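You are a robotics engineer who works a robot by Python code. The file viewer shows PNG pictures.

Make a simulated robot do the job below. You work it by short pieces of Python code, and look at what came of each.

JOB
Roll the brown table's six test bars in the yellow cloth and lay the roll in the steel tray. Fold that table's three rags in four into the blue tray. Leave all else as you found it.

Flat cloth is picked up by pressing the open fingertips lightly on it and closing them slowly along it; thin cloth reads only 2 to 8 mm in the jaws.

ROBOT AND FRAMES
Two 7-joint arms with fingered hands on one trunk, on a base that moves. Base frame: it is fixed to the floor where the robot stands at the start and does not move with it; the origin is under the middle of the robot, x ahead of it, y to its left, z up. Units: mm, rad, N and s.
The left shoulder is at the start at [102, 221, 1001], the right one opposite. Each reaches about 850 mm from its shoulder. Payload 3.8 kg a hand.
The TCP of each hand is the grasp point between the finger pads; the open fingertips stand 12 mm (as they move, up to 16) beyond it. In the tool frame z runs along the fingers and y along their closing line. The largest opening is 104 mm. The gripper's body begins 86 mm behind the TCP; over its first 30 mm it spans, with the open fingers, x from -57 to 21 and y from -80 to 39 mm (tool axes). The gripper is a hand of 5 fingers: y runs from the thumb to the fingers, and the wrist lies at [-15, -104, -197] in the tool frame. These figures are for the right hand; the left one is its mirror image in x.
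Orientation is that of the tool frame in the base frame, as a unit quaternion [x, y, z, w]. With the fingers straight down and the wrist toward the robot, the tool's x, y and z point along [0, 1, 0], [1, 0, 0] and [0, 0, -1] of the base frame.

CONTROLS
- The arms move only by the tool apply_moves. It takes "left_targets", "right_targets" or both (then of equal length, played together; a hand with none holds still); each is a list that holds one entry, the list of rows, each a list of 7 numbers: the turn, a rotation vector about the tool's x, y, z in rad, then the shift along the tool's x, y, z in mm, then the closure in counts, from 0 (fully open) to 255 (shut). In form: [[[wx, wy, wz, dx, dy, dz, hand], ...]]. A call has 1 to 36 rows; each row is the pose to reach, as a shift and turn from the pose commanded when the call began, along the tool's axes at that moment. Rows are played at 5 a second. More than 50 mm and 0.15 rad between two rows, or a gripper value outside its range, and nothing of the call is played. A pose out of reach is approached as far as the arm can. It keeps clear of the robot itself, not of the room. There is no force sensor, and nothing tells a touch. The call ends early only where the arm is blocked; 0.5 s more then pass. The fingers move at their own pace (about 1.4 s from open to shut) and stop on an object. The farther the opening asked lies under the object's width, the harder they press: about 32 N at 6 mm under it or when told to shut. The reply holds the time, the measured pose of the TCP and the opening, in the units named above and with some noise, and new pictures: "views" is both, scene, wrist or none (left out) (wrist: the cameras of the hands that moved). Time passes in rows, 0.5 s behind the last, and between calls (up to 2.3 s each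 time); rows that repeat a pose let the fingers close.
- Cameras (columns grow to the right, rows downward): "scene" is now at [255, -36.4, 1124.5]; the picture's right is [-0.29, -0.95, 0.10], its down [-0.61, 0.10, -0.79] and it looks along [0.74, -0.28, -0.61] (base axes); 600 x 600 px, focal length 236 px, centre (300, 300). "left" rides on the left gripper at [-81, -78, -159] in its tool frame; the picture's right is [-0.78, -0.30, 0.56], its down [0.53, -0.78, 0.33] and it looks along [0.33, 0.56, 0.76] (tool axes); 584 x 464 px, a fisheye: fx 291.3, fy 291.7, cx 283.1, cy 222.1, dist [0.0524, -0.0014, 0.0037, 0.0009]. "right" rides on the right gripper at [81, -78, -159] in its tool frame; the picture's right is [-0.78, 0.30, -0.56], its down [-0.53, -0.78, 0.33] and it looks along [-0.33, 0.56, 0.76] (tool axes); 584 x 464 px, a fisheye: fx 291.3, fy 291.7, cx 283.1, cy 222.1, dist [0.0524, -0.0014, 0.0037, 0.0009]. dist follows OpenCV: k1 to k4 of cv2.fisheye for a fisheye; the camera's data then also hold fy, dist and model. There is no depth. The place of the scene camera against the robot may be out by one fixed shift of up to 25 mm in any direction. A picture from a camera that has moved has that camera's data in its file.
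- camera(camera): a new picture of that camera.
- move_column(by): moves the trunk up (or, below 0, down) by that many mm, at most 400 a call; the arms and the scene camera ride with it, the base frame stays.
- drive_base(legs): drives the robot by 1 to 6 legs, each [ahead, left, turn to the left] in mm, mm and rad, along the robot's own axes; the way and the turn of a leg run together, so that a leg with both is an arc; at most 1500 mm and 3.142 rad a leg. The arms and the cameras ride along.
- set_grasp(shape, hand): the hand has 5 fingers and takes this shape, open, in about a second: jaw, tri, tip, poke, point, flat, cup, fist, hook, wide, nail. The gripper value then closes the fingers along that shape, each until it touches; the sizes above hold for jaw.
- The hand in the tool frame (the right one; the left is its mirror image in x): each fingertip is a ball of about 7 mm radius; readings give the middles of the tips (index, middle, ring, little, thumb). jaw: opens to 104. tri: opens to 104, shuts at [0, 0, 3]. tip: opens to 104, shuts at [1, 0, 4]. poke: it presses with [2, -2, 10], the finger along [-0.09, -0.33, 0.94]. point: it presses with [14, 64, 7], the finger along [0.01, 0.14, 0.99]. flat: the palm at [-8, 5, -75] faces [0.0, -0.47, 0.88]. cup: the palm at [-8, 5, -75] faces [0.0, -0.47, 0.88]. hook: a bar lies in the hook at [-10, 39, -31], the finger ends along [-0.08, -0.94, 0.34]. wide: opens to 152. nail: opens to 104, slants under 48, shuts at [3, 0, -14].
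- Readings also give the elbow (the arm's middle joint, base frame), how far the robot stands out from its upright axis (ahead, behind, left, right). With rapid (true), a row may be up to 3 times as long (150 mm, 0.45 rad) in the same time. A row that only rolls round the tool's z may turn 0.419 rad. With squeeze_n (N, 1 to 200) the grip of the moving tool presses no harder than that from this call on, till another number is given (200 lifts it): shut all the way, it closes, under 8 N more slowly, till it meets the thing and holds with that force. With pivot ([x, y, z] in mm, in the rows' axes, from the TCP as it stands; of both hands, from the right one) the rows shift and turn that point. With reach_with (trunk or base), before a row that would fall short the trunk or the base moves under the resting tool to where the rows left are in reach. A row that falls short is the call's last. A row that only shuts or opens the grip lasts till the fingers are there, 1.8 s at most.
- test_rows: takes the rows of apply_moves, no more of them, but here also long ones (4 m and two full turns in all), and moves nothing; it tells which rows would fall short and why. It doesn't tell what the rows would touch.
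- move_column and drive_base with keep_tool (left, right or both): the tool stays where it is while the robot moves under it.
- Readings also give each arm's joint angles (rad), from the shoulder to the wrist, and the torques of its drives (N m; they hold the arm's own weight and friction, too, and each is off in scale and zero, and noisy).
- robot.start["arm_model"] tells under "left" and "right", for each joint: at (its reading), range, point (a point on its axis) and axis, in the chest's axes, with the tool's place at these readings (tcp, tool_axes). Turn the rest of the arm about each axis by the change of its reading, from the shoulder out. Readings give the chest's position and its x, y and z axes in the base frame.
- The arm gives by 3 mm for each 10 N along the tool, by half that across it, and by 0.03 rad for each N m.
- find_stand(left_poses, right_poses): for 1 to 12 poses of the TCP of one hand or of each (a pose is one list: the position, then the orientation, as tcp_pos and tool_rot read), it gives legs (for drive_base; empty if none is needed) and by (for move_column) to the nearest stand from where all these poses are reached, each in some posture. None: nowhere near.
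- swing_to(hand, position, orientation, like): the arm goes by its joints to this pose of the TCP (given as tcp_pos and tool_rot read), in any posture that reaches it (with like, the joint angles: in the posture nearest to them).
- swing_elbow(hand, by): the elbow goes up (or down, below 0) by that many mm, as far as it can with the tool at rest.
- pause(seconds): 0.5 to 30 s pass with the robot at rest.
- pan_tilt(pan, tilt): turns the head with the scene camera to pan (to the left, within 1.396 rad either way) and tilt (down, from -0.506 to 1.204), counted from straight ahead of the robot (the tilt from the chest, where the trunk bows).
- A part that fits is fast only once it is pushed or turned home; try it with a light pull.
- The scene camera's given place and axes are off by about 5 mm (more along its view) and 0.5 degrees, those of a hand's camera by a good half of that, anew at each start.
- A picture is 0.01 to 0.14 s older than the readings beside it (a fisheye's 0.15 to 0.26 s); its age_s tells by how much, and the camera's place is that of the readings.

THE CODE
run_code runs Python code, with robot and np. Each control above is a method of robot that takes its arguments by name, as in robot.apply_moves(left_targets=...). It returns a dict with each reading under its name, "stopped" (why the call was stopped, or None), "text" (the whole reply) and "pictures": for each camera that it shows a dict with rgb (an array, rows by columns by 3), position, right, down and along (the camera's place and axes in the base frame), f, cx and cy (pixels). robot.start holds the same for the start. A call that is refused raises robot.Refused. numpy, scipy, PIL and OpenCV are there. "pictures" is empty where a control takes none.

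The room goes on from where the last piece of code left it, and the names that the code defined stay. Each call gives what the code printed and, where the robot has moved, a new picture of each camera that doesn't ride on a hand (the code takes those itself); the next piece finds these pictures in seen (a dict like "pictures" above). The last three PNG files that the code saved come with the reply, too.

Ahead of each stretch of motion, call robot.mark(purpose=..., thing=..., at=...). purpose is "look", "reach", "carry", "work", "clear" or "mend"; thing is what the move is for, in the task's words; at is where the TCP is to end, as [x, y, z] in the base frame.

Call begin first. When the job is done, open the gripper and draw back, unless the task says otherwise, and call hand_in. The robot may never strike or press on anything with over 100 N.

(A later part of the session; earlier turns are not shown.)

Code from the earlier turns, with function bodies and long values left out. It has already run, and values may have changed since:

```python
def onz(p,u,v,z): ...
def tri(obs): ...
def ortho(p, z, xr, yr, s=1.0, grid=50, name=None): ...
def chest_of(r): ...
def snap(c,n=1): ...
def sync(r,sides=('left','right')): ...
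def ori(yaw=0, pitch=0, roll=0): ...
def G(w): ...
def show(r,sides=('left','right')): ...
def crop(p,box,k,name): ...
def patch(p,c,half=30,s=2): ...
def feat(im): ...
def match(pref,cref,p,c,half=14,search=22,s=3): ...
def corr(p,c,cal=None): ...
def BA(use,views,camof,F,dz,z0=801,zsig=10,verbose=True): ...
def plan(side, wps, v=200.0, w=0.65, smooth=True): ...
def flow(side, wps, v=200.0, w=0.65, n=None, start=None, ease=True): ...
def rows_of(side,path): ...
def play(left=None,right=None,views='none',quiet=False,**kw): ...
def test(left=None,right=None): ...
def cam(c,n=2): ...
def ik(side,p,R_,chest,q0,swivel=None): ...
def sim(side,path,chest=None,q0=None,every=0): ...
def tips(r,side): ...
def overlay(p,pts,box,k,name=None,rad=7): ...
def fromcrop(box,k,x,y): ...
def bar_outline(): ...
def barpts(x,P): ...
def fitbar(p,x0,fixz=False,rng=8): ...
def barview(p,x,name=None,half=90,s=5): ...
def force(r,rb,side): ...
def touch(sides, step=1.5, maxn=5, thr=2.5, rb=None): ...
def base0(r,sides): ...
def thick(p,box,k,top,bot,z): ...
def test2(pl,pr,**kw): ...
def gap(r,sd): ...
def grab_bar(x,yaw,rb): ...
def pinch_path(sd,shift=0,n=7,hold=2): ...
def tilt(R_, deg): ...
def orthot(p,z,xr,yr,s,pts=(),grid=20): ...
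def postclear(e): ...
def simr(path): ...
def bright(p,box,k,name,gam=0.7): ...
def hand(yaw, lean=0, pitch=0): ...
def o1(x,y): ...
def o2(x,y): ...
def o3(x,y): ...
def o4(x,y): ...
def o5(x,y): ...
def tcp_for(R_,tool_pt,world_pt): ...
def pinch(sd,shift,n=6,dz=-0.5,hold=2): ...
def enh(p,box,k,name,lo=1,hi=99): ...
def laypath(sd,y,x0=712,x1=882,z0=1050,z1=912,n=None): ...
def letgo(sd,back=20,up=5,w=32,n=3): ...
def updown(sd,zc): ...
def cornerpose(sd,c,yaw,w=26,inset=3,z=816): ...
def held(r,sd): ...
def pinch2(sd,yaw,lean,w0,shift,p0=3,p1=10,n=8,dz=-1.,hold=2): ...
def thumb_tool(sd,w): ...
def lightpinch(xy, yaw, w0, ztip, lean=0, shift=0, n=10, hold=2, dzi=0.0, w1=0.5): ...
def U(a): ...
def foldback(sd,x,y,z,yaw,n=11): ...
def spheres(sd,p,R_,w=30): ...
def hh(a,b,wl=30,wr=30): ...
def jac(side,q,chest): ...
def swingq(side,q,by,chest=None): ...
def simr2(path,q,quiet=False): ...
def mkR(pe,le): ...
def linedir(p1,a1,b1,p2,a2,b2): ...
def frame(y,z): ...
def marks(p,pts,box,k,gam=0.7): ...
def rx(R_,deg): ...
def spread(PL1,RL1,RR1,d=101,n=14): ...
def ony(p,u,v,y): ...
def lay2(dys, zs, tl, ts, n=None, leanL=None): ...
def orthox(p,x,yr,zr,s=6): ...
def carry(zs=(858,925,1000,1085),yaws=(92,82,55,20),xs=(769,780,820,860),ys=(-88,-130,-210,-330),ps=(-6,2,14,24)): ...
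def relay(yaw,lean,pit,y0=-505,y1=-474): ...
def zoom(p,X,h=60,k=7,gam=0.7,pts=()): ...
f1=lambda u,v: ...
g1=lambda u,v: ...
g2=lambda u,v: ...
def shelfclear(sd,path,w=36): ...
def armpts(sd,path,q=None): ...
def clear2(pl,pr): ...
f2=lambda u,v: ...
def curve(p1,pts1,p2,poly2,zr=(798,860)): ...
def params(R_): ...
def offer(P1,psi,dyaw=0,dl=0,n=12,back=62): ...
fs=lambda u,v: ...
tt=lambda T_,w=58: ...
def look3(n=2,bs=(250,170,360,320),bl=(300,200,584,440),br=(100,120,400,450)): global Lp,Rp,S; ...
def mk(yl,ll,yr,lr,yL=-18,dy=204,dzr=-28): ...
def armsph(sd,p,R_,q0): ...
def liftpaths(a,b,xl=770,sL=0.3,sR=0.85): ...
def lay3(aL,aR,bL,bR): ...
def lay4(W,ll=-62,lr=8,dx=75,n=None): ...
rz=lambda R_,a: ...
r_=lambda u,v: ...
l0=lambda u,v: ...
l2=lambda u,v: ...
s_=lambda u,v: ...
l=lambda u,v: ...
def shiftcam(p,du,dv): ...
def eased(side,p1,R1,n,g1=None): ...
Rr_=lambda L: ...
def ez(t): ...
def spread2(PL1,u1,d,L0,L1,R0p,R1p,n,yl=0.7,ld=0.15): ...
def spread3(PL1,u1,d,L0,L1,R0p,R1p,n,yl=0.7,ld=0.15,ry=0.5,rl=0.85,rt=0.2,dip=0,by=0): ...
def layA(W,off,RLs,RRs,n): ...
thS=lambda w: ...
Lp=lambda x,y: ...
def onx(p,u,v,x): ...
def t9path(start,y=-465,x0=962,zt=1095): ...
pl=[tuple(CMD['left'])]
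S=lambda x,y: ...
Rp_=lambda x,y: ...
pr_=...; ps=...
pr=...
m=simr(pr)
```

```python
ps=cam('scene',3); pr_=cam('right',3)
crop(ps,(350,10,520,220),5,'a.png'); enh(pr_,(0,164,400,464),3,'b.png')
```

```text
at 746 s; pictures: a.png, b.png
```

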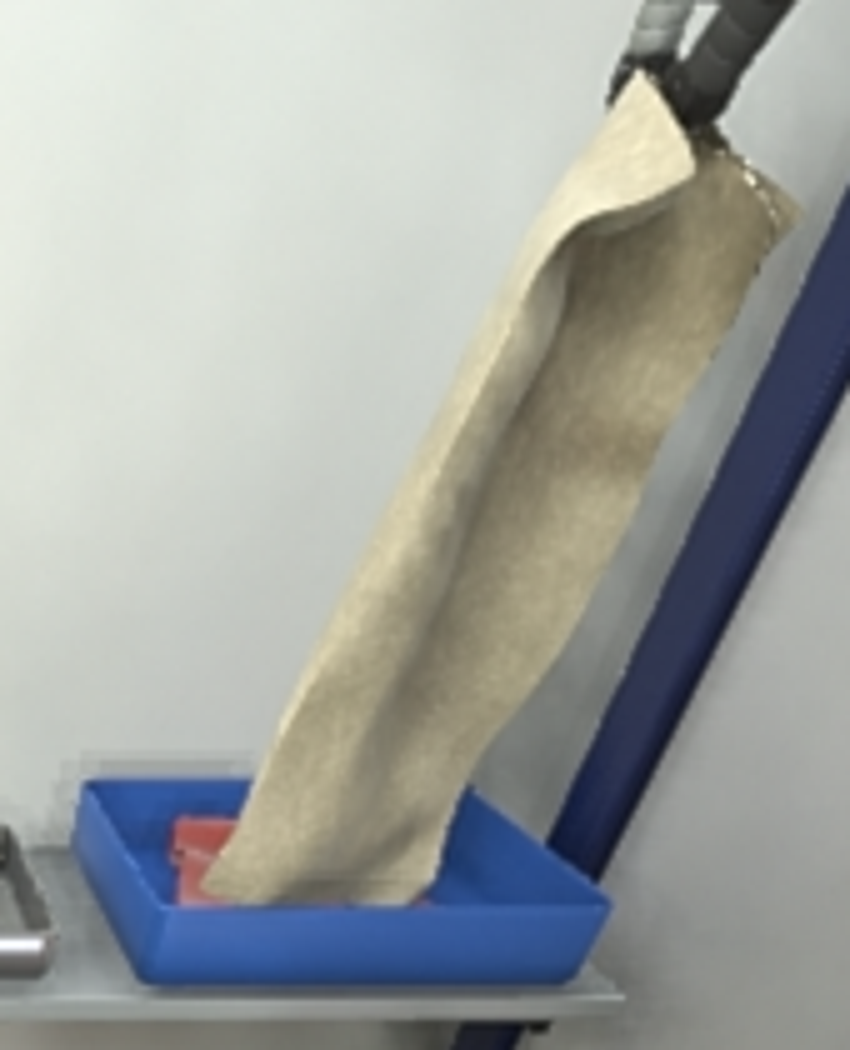

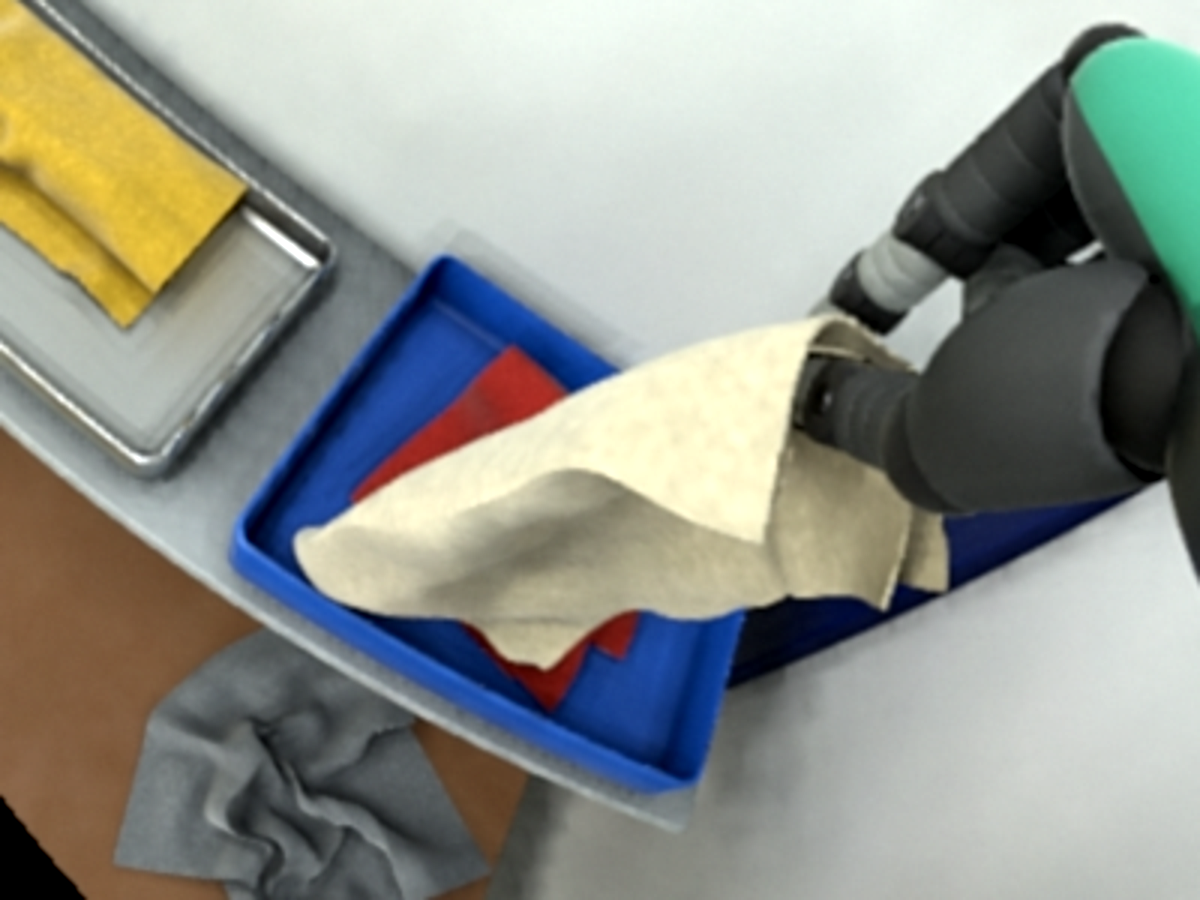

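```python
ps=cam('scene',3); pr_=cam('right',3)
S=lambda x,y:(350+x/5-.4,10+y/5-.4); Rp_=lambda x,y:(x/3-.33,164+y/3-.33)
print('left',tri([(ps,*S(200,888)),(pr_,*Rp_(297,535))]),'right',tri([(ps,*S(425,895)),(pr_,*Rp_(545,668))]))
print(curve(pr_,[Rp_(*q) for q in ((297,535),(305,575),(350,605),(400,616),(460,620),(505,657),(545,668),(590,628))],ps,[S(*q) for q in ((200,888),(240,905),(330,902),(400,905),(435,880),(450,810))],zr=(1080,1140)).round(0))
enh(ps,(375,150,460,205),12,'a.png'); enh(pr_,(70,300,250,420),6,'b.png')
```

```text
left (array([ 956.01, -381.05, 1111.58]), [0.4, 0.4]) right (array([ 964.9 , -495.59, 1104.86]), [0.9, 0.9])
[[ 956. -381. 1112.]
 [ 944. -392. 1110.]
 [ 944. -413. 1109.]
 [ 952. -432. 1106.]
 [ 966. -456. 1101.]
 [ 961. -479. 1102.]
 [ 960. -493. 1116.]
 [ 994. -511. 1098.]]
at 746 s; pictures: a.png, b.png
```

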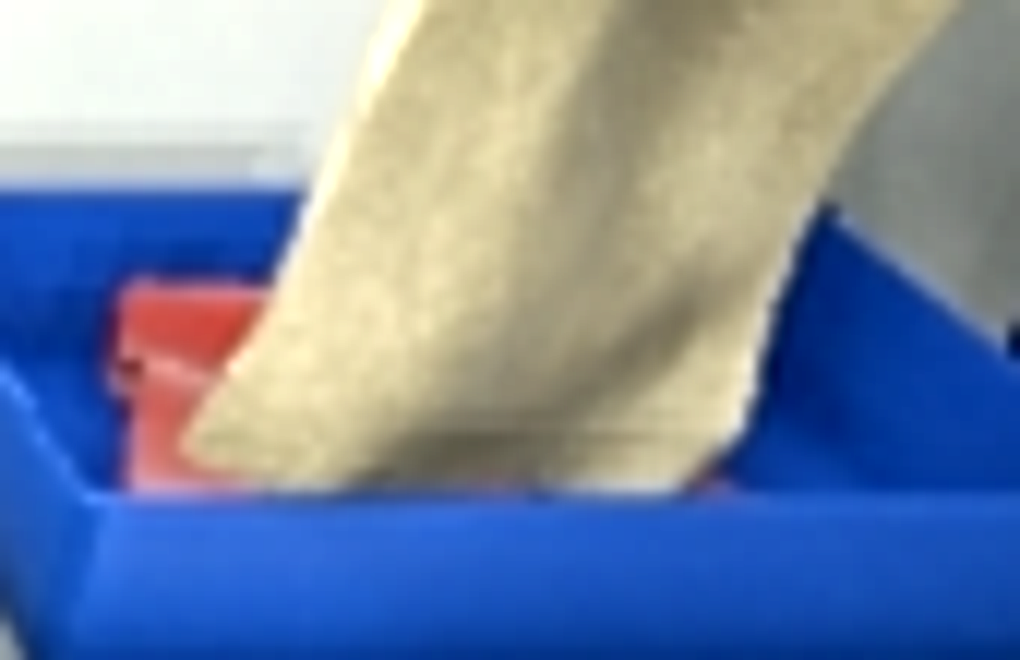

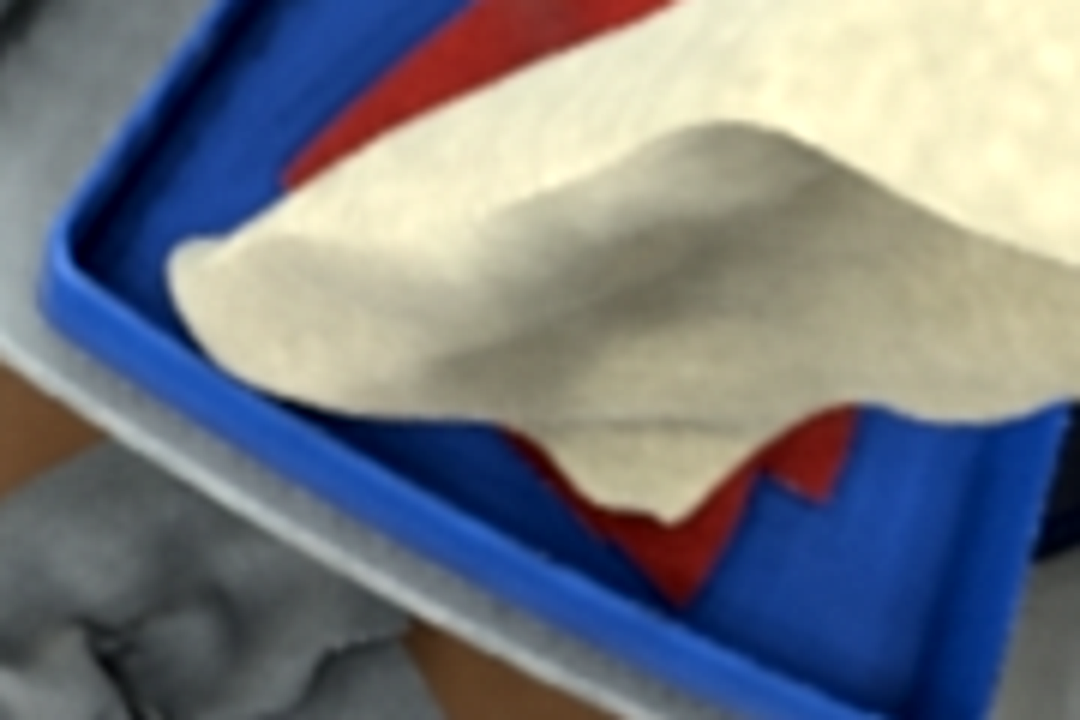

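```python
WP=[(973,-466,1334,22,.45),(989,-470,1317,23,.35),(1007,-468,1303,24,.3),(1028,-465,1289,26,.3),(1051,-462,1271,28,.3),(1070,-460,1254,29,.3),(1085,-458,1233,30,.35),(1087,-457,1208,28,.4)]
pr=flow('right',[dict(p=w[:3],R=hand(6*(1-i/7),0,w[3]),t=w[4]) for i,w in enumerate(WP)],v=130)
m=simr(pr); print(len(pr), max((spheres('right',p,R_,0)[:,0]+spheres('right',p,R_,0)[:,3]).max() for p,R_,g in pr))
if m>105 and test2(pl,pr):
    robot.mark(purpose='work',thing='cream rag',at=[1087,-457,1208])
    r=play(right=pr); print(held(r,'right'))
    ps=cam('scene',2); pr_=cam('right',2)
    crop(ps,(350,90,490,220),7,'a.png'); enh(pr_,(0,164,400,464),3,'b.png')
```

```text
post clearance of the elbow centre 154 at [ 602.87 -468.5  1215.2 ] end elbow [ 608.68 -440.06 1187.04] q [1.37, 0.45, -0.09, 0.8, 0.33, -0.99, -0.09] err 0.1
14 1110.7351927567527
14 every row is in reach
t 749.4 stopped None base [253.6, -155.4, 0.199] chest [243.3, -161.9, 1230.4] out [770.0, 360.0, 540.0, 520.0]
  right [1087.4 -456.7 1207.1] err [ 0.4  0.3 -0.9] [-0.006, 0.002, 0.002] w 0.0 elbow [608.1, -439.9, 1184.9] q [1.361, 0.45, -0.087, 0.812, 0.333, -0.984, -0.087]
16.1
at 750 s; pictures: scene, a.png, b.png
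```

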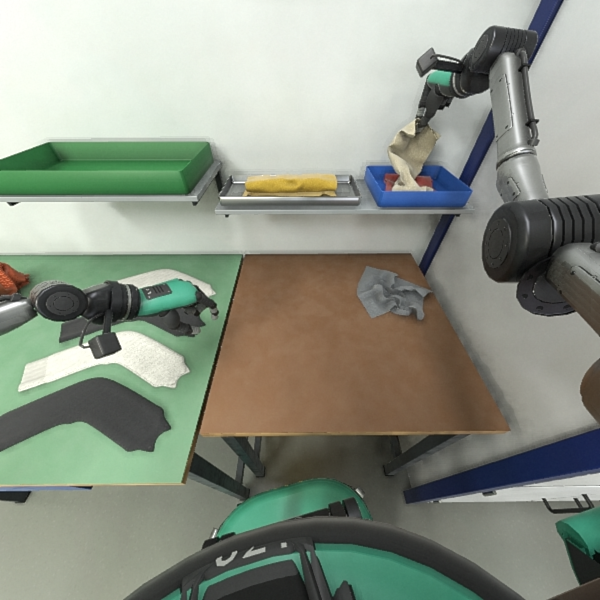

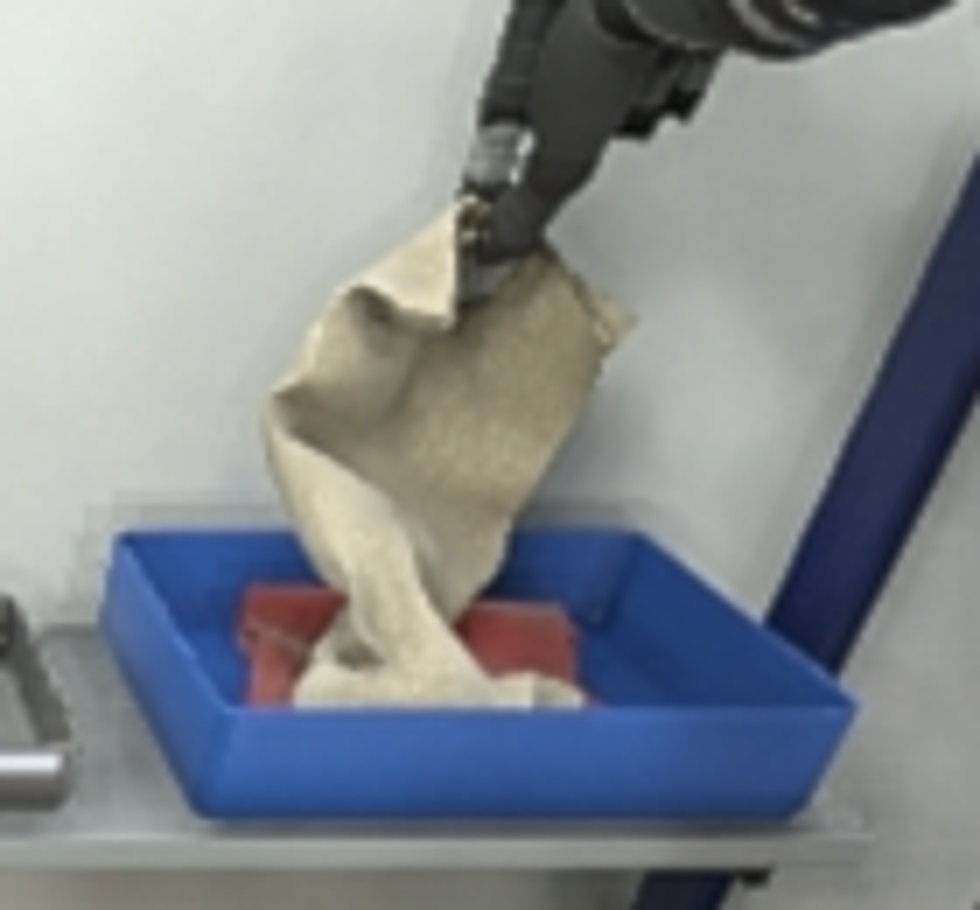

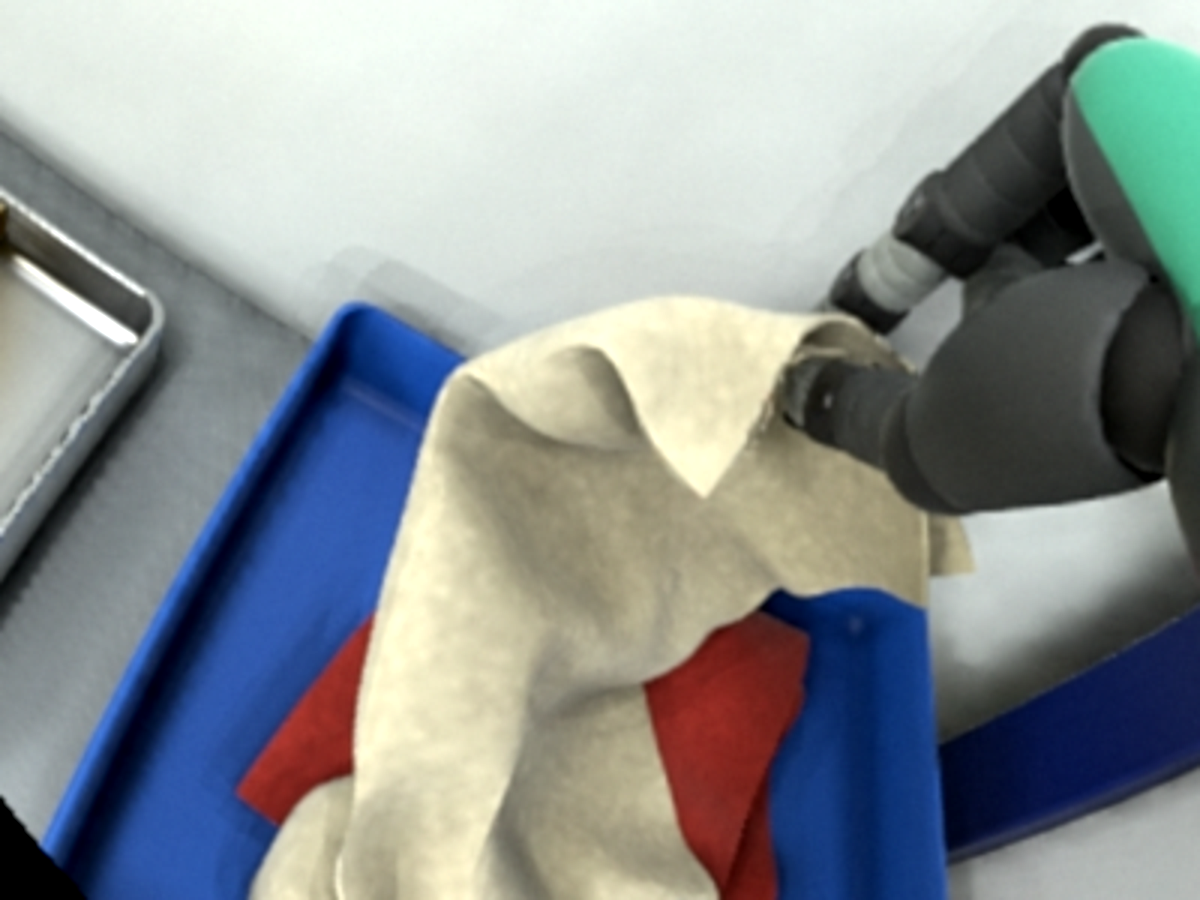

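```python
H=lambda t,y=-6:hand(y,0,t)
pa=flow('right',[dict(p=(1045,-458,1295),R=H(28,-3)),dict(p=(985,-460,1360),R=H(30)),dict(p=(915,-460,1358),R=H(34)),dict(p=(888,-460,1290),R=H(34),v=110),dict(p=(888,-460,1235),v=110)],v=140)
pb=flow('right',[dict(p=(920,-460,1185),R=H(30)),dict(p=(1000,-460,1165),R=H(26)),dict(p=(1076,-460,1178),R=H(28,-3)),dict(p=(1088,-459,1222),R=H(30,-3),v=80),dict(p=(1088,-459,1256),R=H(31,-3),v=60)],v=120,start=pa[-1])
print(len(pa),len(pb)); m=simr(pa+pb); sim('right',pa+pb); print(shelfclear('right',pa+pb,0)); test2(pl,pa+pb)
```

```text
15 15
post clearance of the elbow centre 130 at [ 542.41 -492.29 1070.9 ] end elbow [ 612.44 -433.21 1207.05] q [1.45, 0.43, -0.09, 0.79, 0.24, -0.99, -0.03] err 0.1
right end elbow [ 612.44 -433.21 1207.05] wrist [ 896.16 -463.94 1371.27] q [1.45, 0.43, -0.09, 0.79, 0.24, -0.99, -0.03] worst 0.2 min-y elbow [ 542.41 -492.29 1070.9 ]
42
30 every row is in reach
at 753 s; pictures: scene
```

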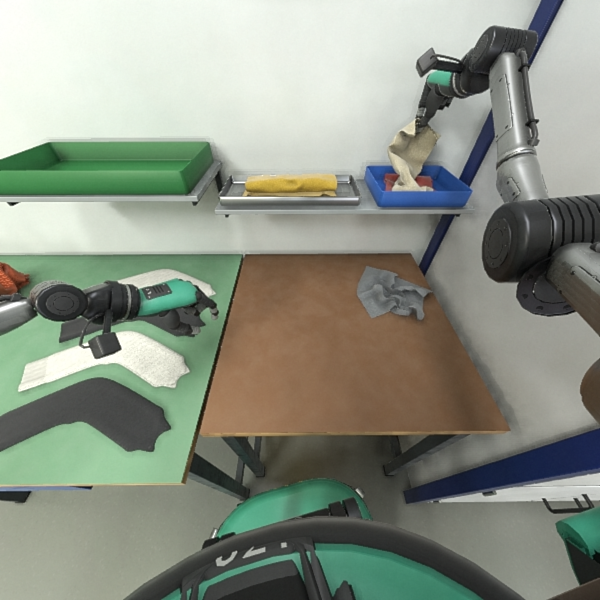

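```python
robot.mark(purpose='mend',thing='cream rag',at=[888,-460,1235])
r=play(right=pa); print(held(r,'right'))
ps=cam('scene',2); pr_=cam('right',2)
crop(ps,(350,70,530,290),5,'a.png'); enh(pr_,(0,164,400,464),3,'b.png')
```

```text
t 756.9 stopped None base [253.6, -155.4, 0.199] chest [243.2, -161.9, 1230.9] out [580.0, 360.0, 540.0, 480.0]
  right [ 888.  -460.4 1234.8] err [ 0.  -0.4 -0.2] [-0.003, 0.0, 0.002] w 0.0 elbow [527.9, -497.1, 1057.1] q [0.73, 0.579, 0.185, 1.984, 0.298, -1.484, 0.215]
16.1
at 758 s; pictures: scene, a.png, b.png
```

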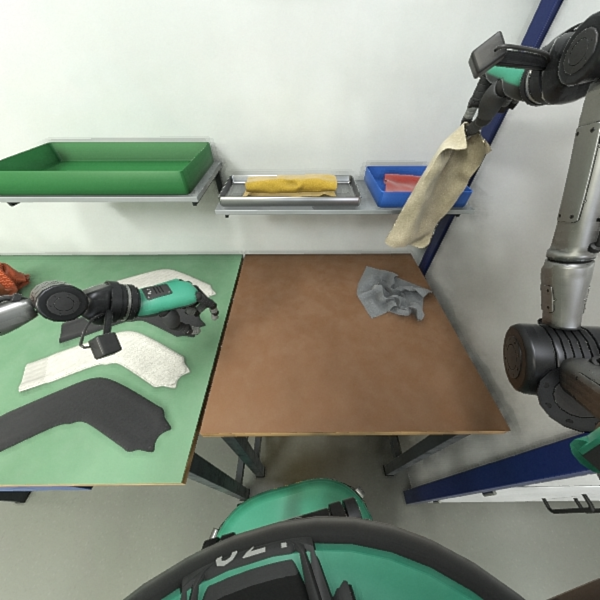

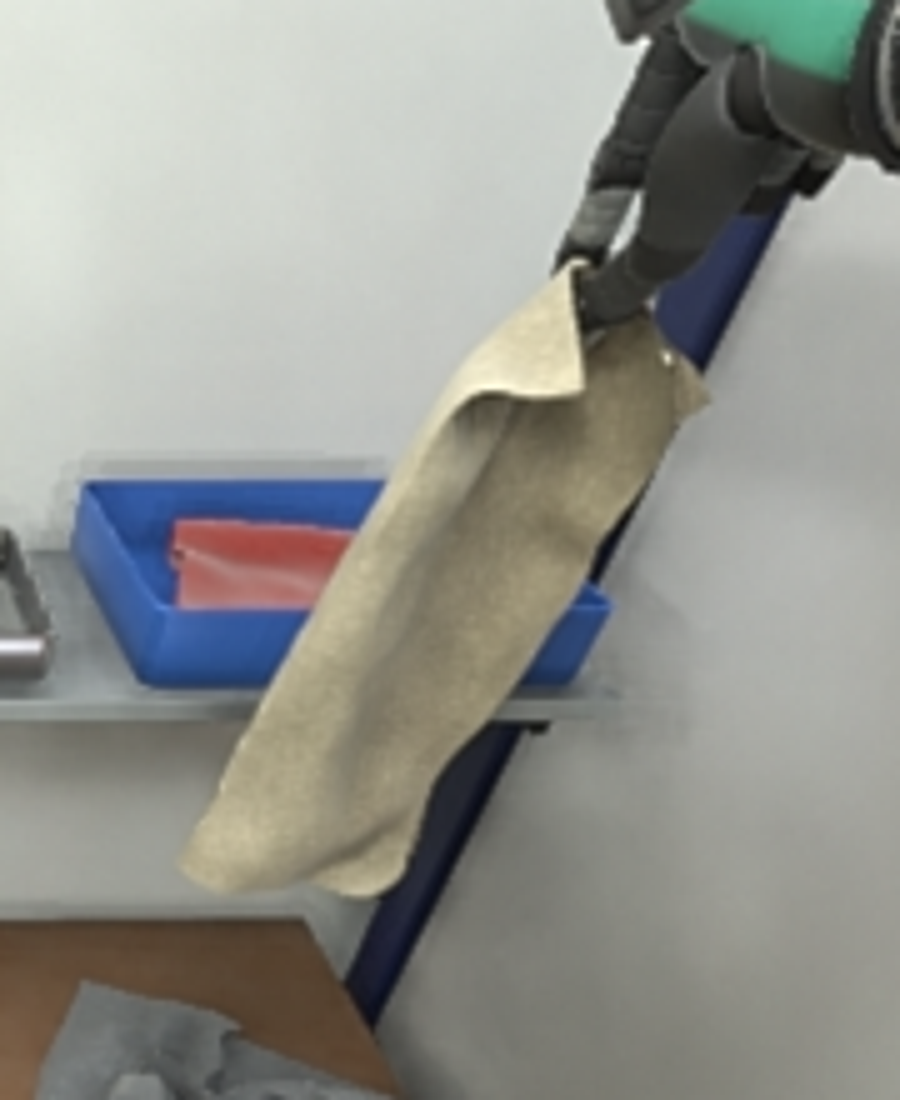

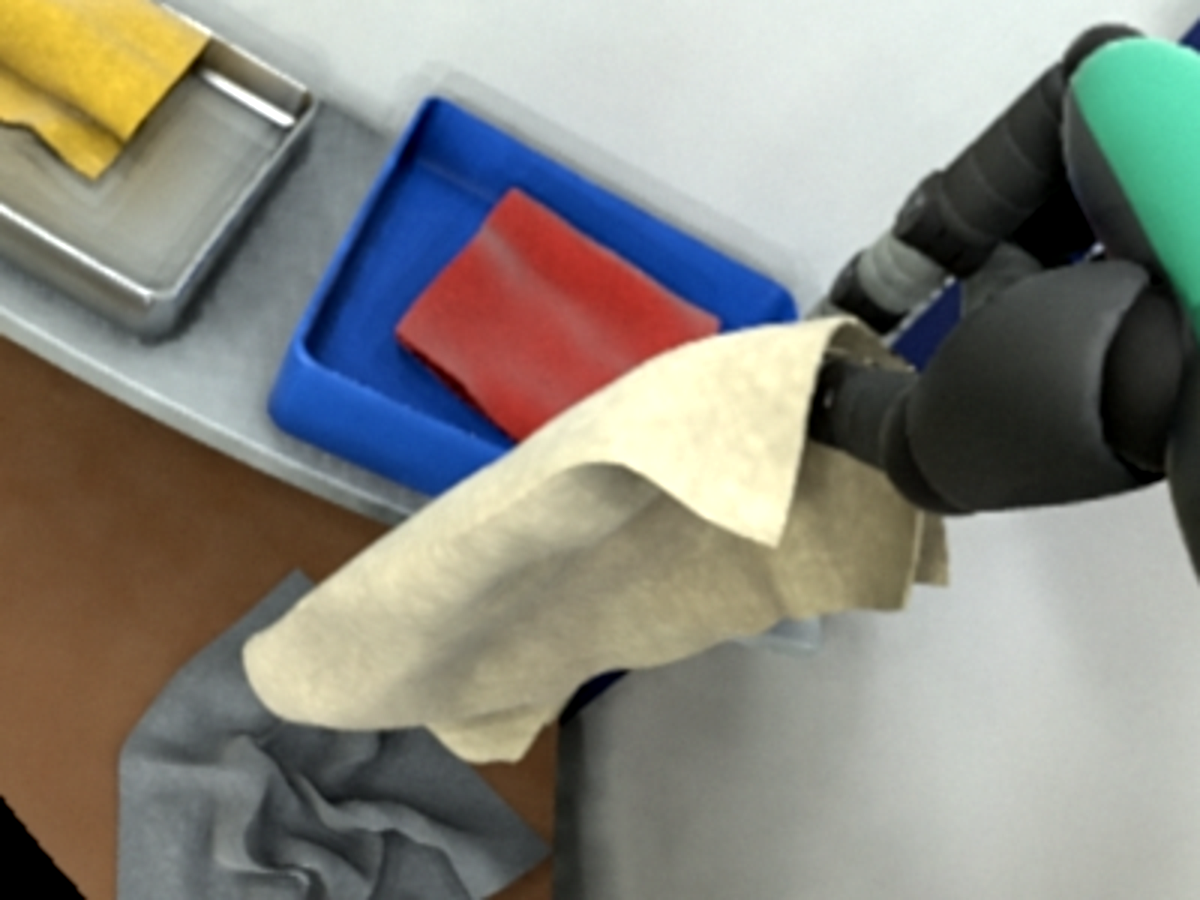

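```python
pb=flow('right',[dict(p=(915,-460,1178),R=H(30)),dict(p=(990,-460,1150),R=H(24)),dict(p=(1070,-460,1155),R=H(25,-3))],v=110)
m=simr(pb); print(shelfclear('right',pb,0))
if m>105 and test2(pl,pb):
    robot.mark(purpose='work',thing='cream rag',at=[1070,-460,1155])
    r=play(right=pb); print(held(r,'right'))
    ps=cam('scene',2); pr_=cam('right',2)
    crop(ps,(350,110,490,250),7,'a.png'); enh(pr_,(0,164,400,464),3,'b.png')
```

```text
post clearance of the elbow centre 126 at [ 521.13 -495.62 1048.11] end elbow [ 597.04 -445.57 1143.41] q [1.19, 0.46, -0.06, 0.97, 0.28, -1.04, 0.01] err 0.0
27
11 every row is in reach
t 760.2 stopped None base [253.6, -155.4, 0.199] chest [243.5, -161.7, 1230.9] out [760.0, 360.0, 540.0, 520.0]
  right [1070.3 -459.5 1154.2] err [ 0.3  0.5 -0.8] [0.006, 0.001, -0.004] w 0.0 elbow [597.1, -444.9, 1144.0] q [1.199, 0.457, -0.061, 0.967, 0.278, -1.038, 0.007]
16.1
at 761 s; pictures: scene, a.png, b.png
```

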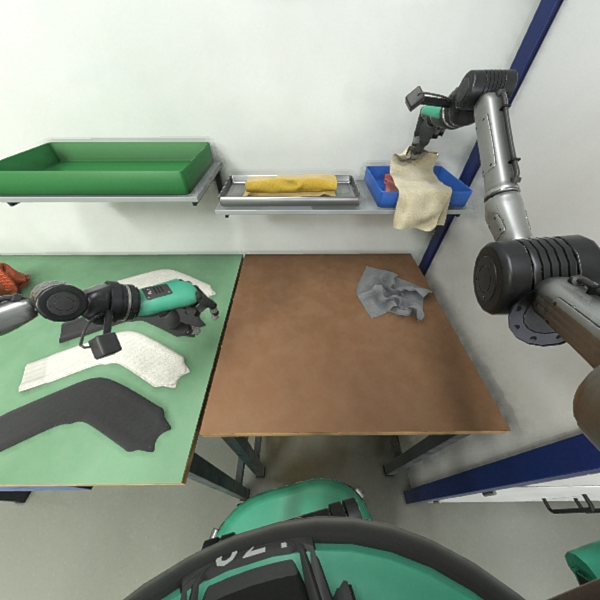

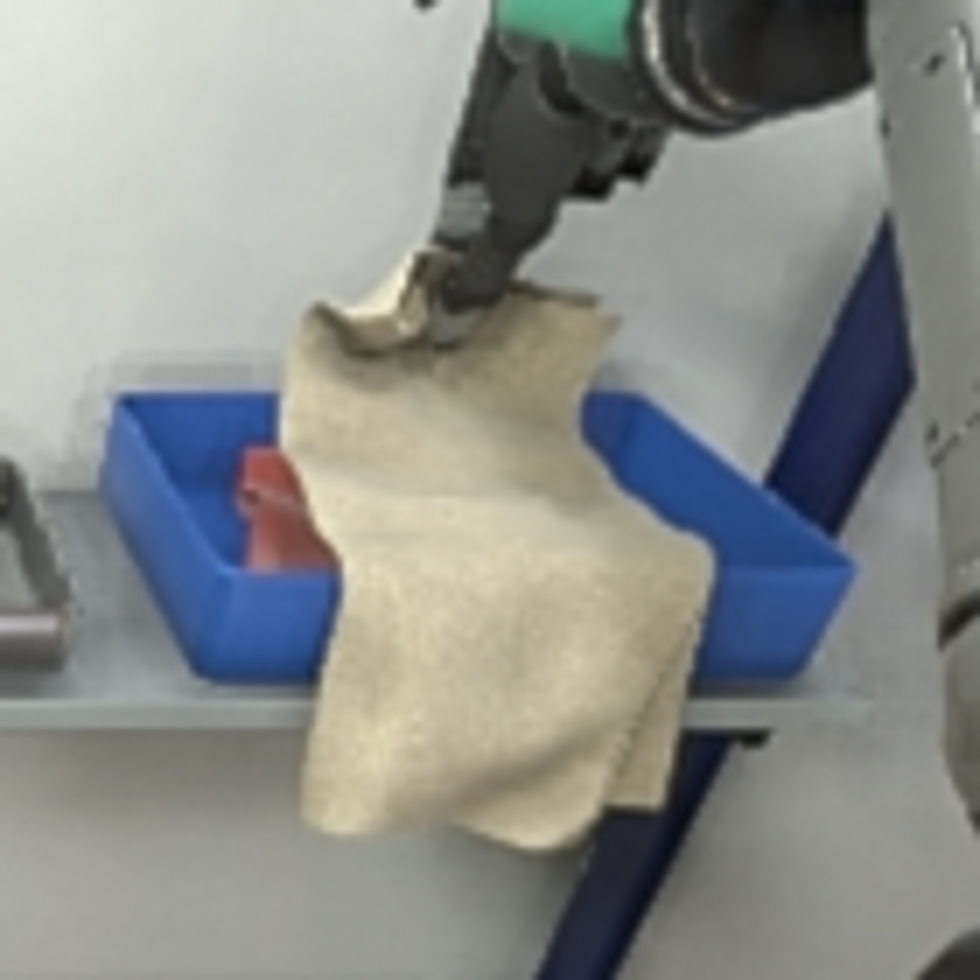

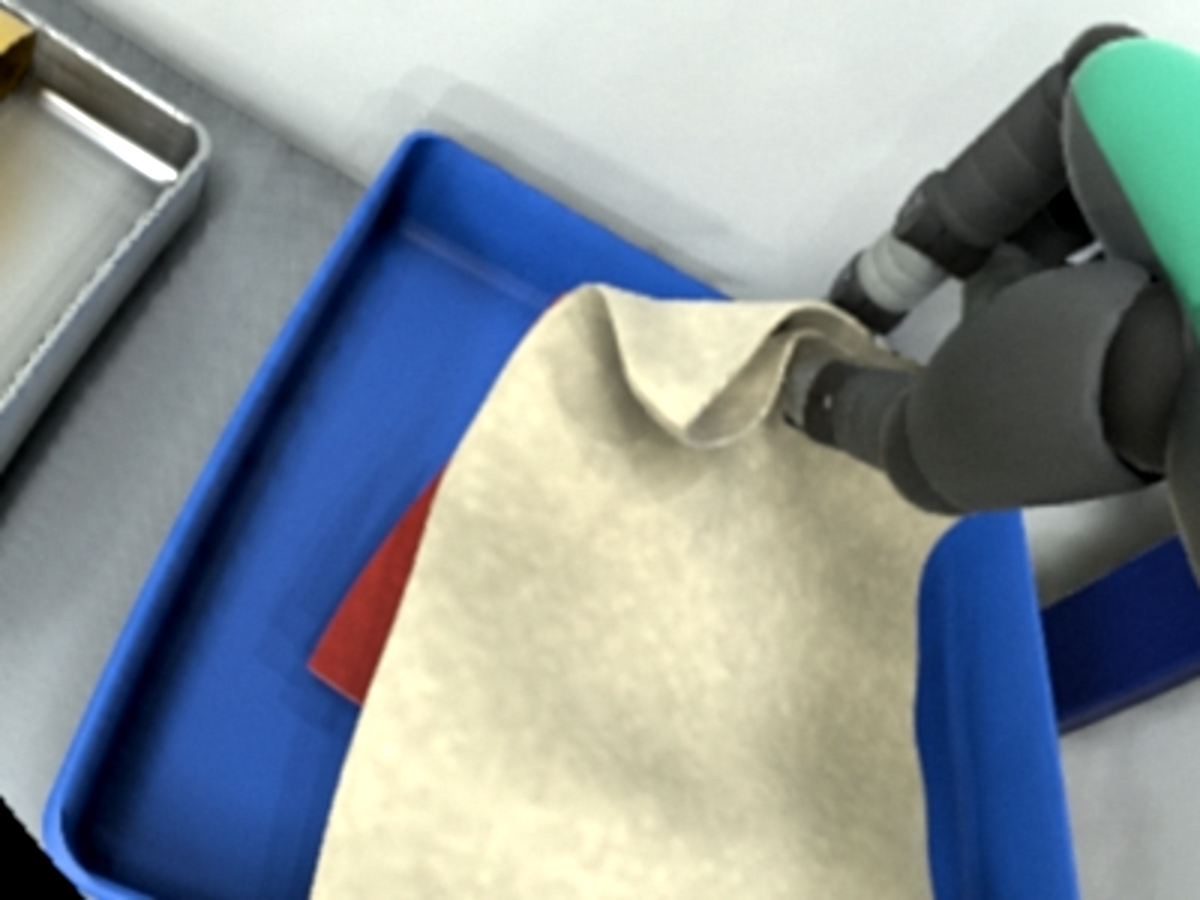

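```python
pb=flow('right',[dict(p=(1086,-460,1190),R=H(28,-3),v=80),dict(p=(1088,-460,1252),R=H(31,-3),v=70)])
m=simr(pb)
if m>105 and test2(pl,pb):
    robot.mark(purpose='work',thing='cream rag',at=[1088,-460,1252])
    r=play(right=pb); print(held(r,'right'))
    ps=cam('scene',2); pr_=cam('right',2)
    crop(ps,(350,80,490,220),7,'a.png'); enh(pr_,(0,164,400,464),3,'b.png')
```

```text
post clearance of the elbow centre 180 at [ 601.99 -441.72 1156.25] end elbow [ 611.86 -435.02 1203.88] q [1.43, 0.44, -0.09, 0.8, 0.25, -0.99, -0.03] err 0.2
7 every row is in reach
t 765.8 stopped None base [253.6, -155.4, 0.199] chest [243.0, -161.8, 1230.8] out [770.0, 360.0, 540.0, 520.0]
  right [1088.1 -459.7 1252.1] err [0.1 0.3 0.1] [-0.002, 0.005, -0.001] w 0.0 elbow [612.0, -434.9, 1203.9] q [1.431, 0.435, -0.091, 0.806, 0.255, -0.99, -0.033]
16.1
at 767 s; pictures: scene, a.png, b.png
```

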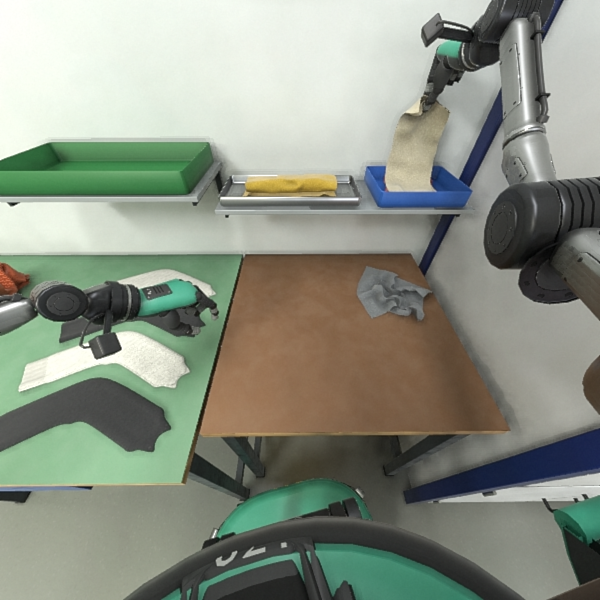

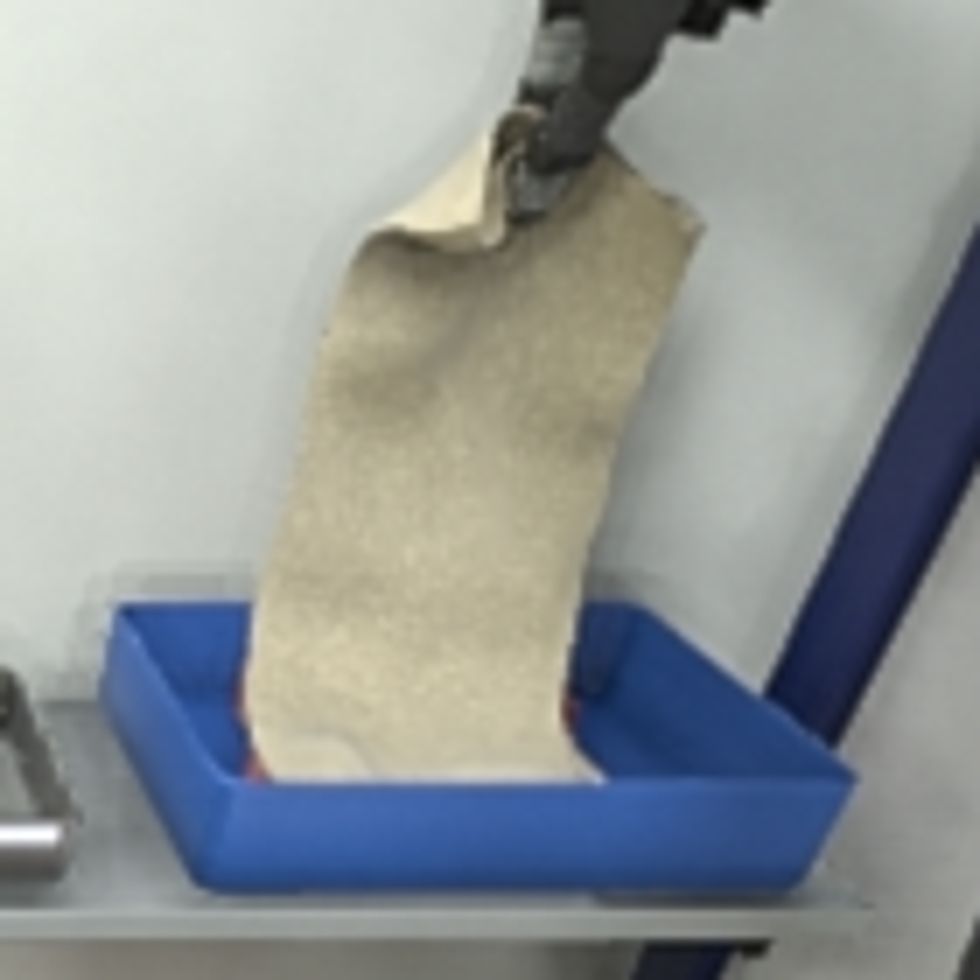

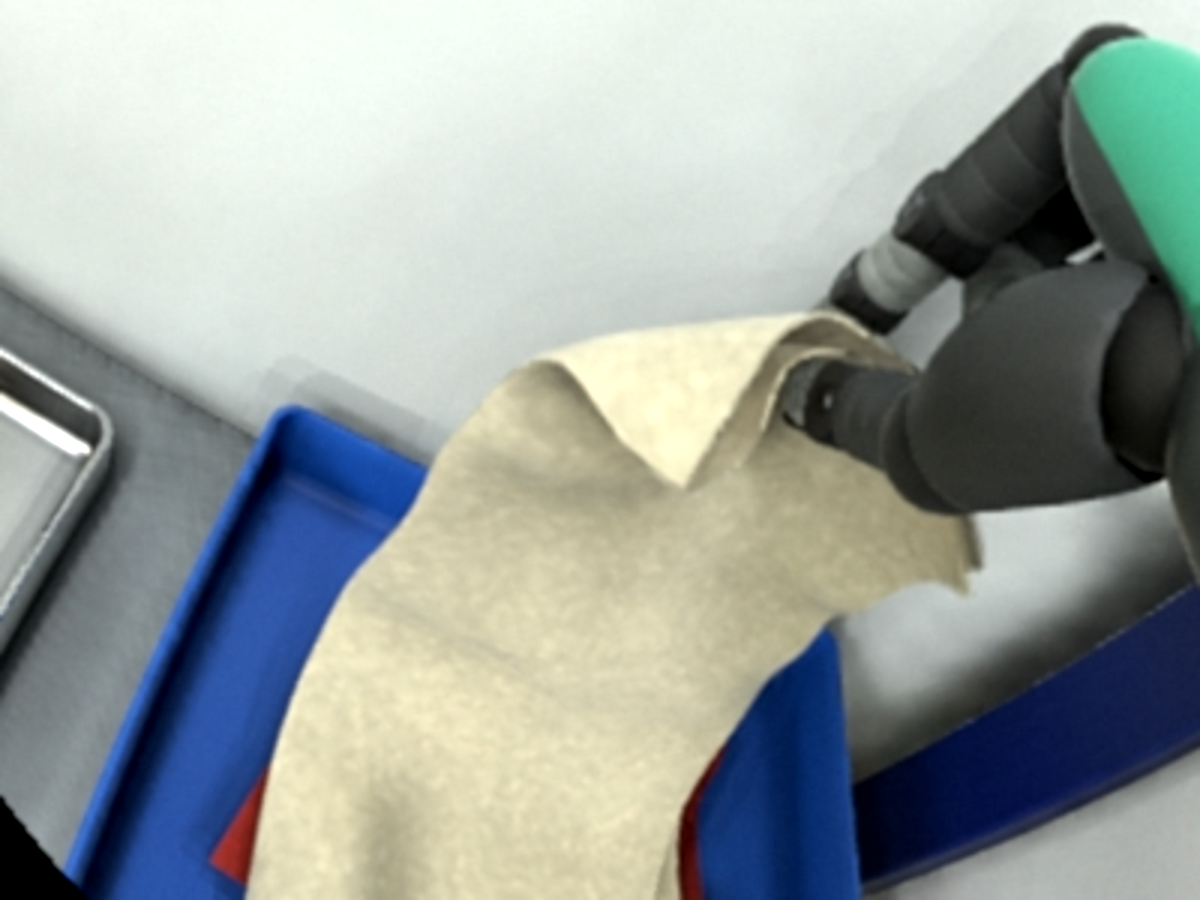

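```python
pb=flow('right',[dict(p=(1086,-459,1208),R=H(28,-3),v=90),dict(p=(1068,-458,1178),R=H(22,-4),v=80),dict(p=(1036,-457,1156),R=H(14,-5),v=70)])
m=simr(pb)
if m>105 and test2(pl,pb):
    robot.mark(purpose='work',thing='cream rag',at=[1036,-457,1156])
    r=play(right=pb); print(held(r,'right'))
    ps=cam('scene',2); pr_=cam('right',2)
    crop(ps,(360,110,480,215),8,'a.png'); enh(pr_,(40,164,440,464),3,'b.png'); ortho(pr_,1090,(920,1140),(-600,-340),4,20,'c.png')
```

```text
post clearance of the elbow centre 178 at [ 601.38 -443.71 1157.59] end elbow [ 601.38 -443.71 1157.59] q [1.25, 0.46, -0.08, 0.98, 0.25, -1.29, 0.05] err 0.0
8 every row is in reach
t 768.9 stopped None base [253.6, -155.4, 0.199] chest [243.2, -162.0, 1230.9] out [730.0, 360.0, 540.0, 510.0]
  right [1036.2 -457.  1156. ] err [ 0.2 -0.   0. ] [0.003, 0.005, -0.003] w 0.0 elbow [601.8, -442.9, 1159.1] q [1.257, 0.457, -0.08, 0.977, 0.25, -1.295, 0.051]
16.1
at 770 s; pictures: scene, a.png, b.png, c.png
```

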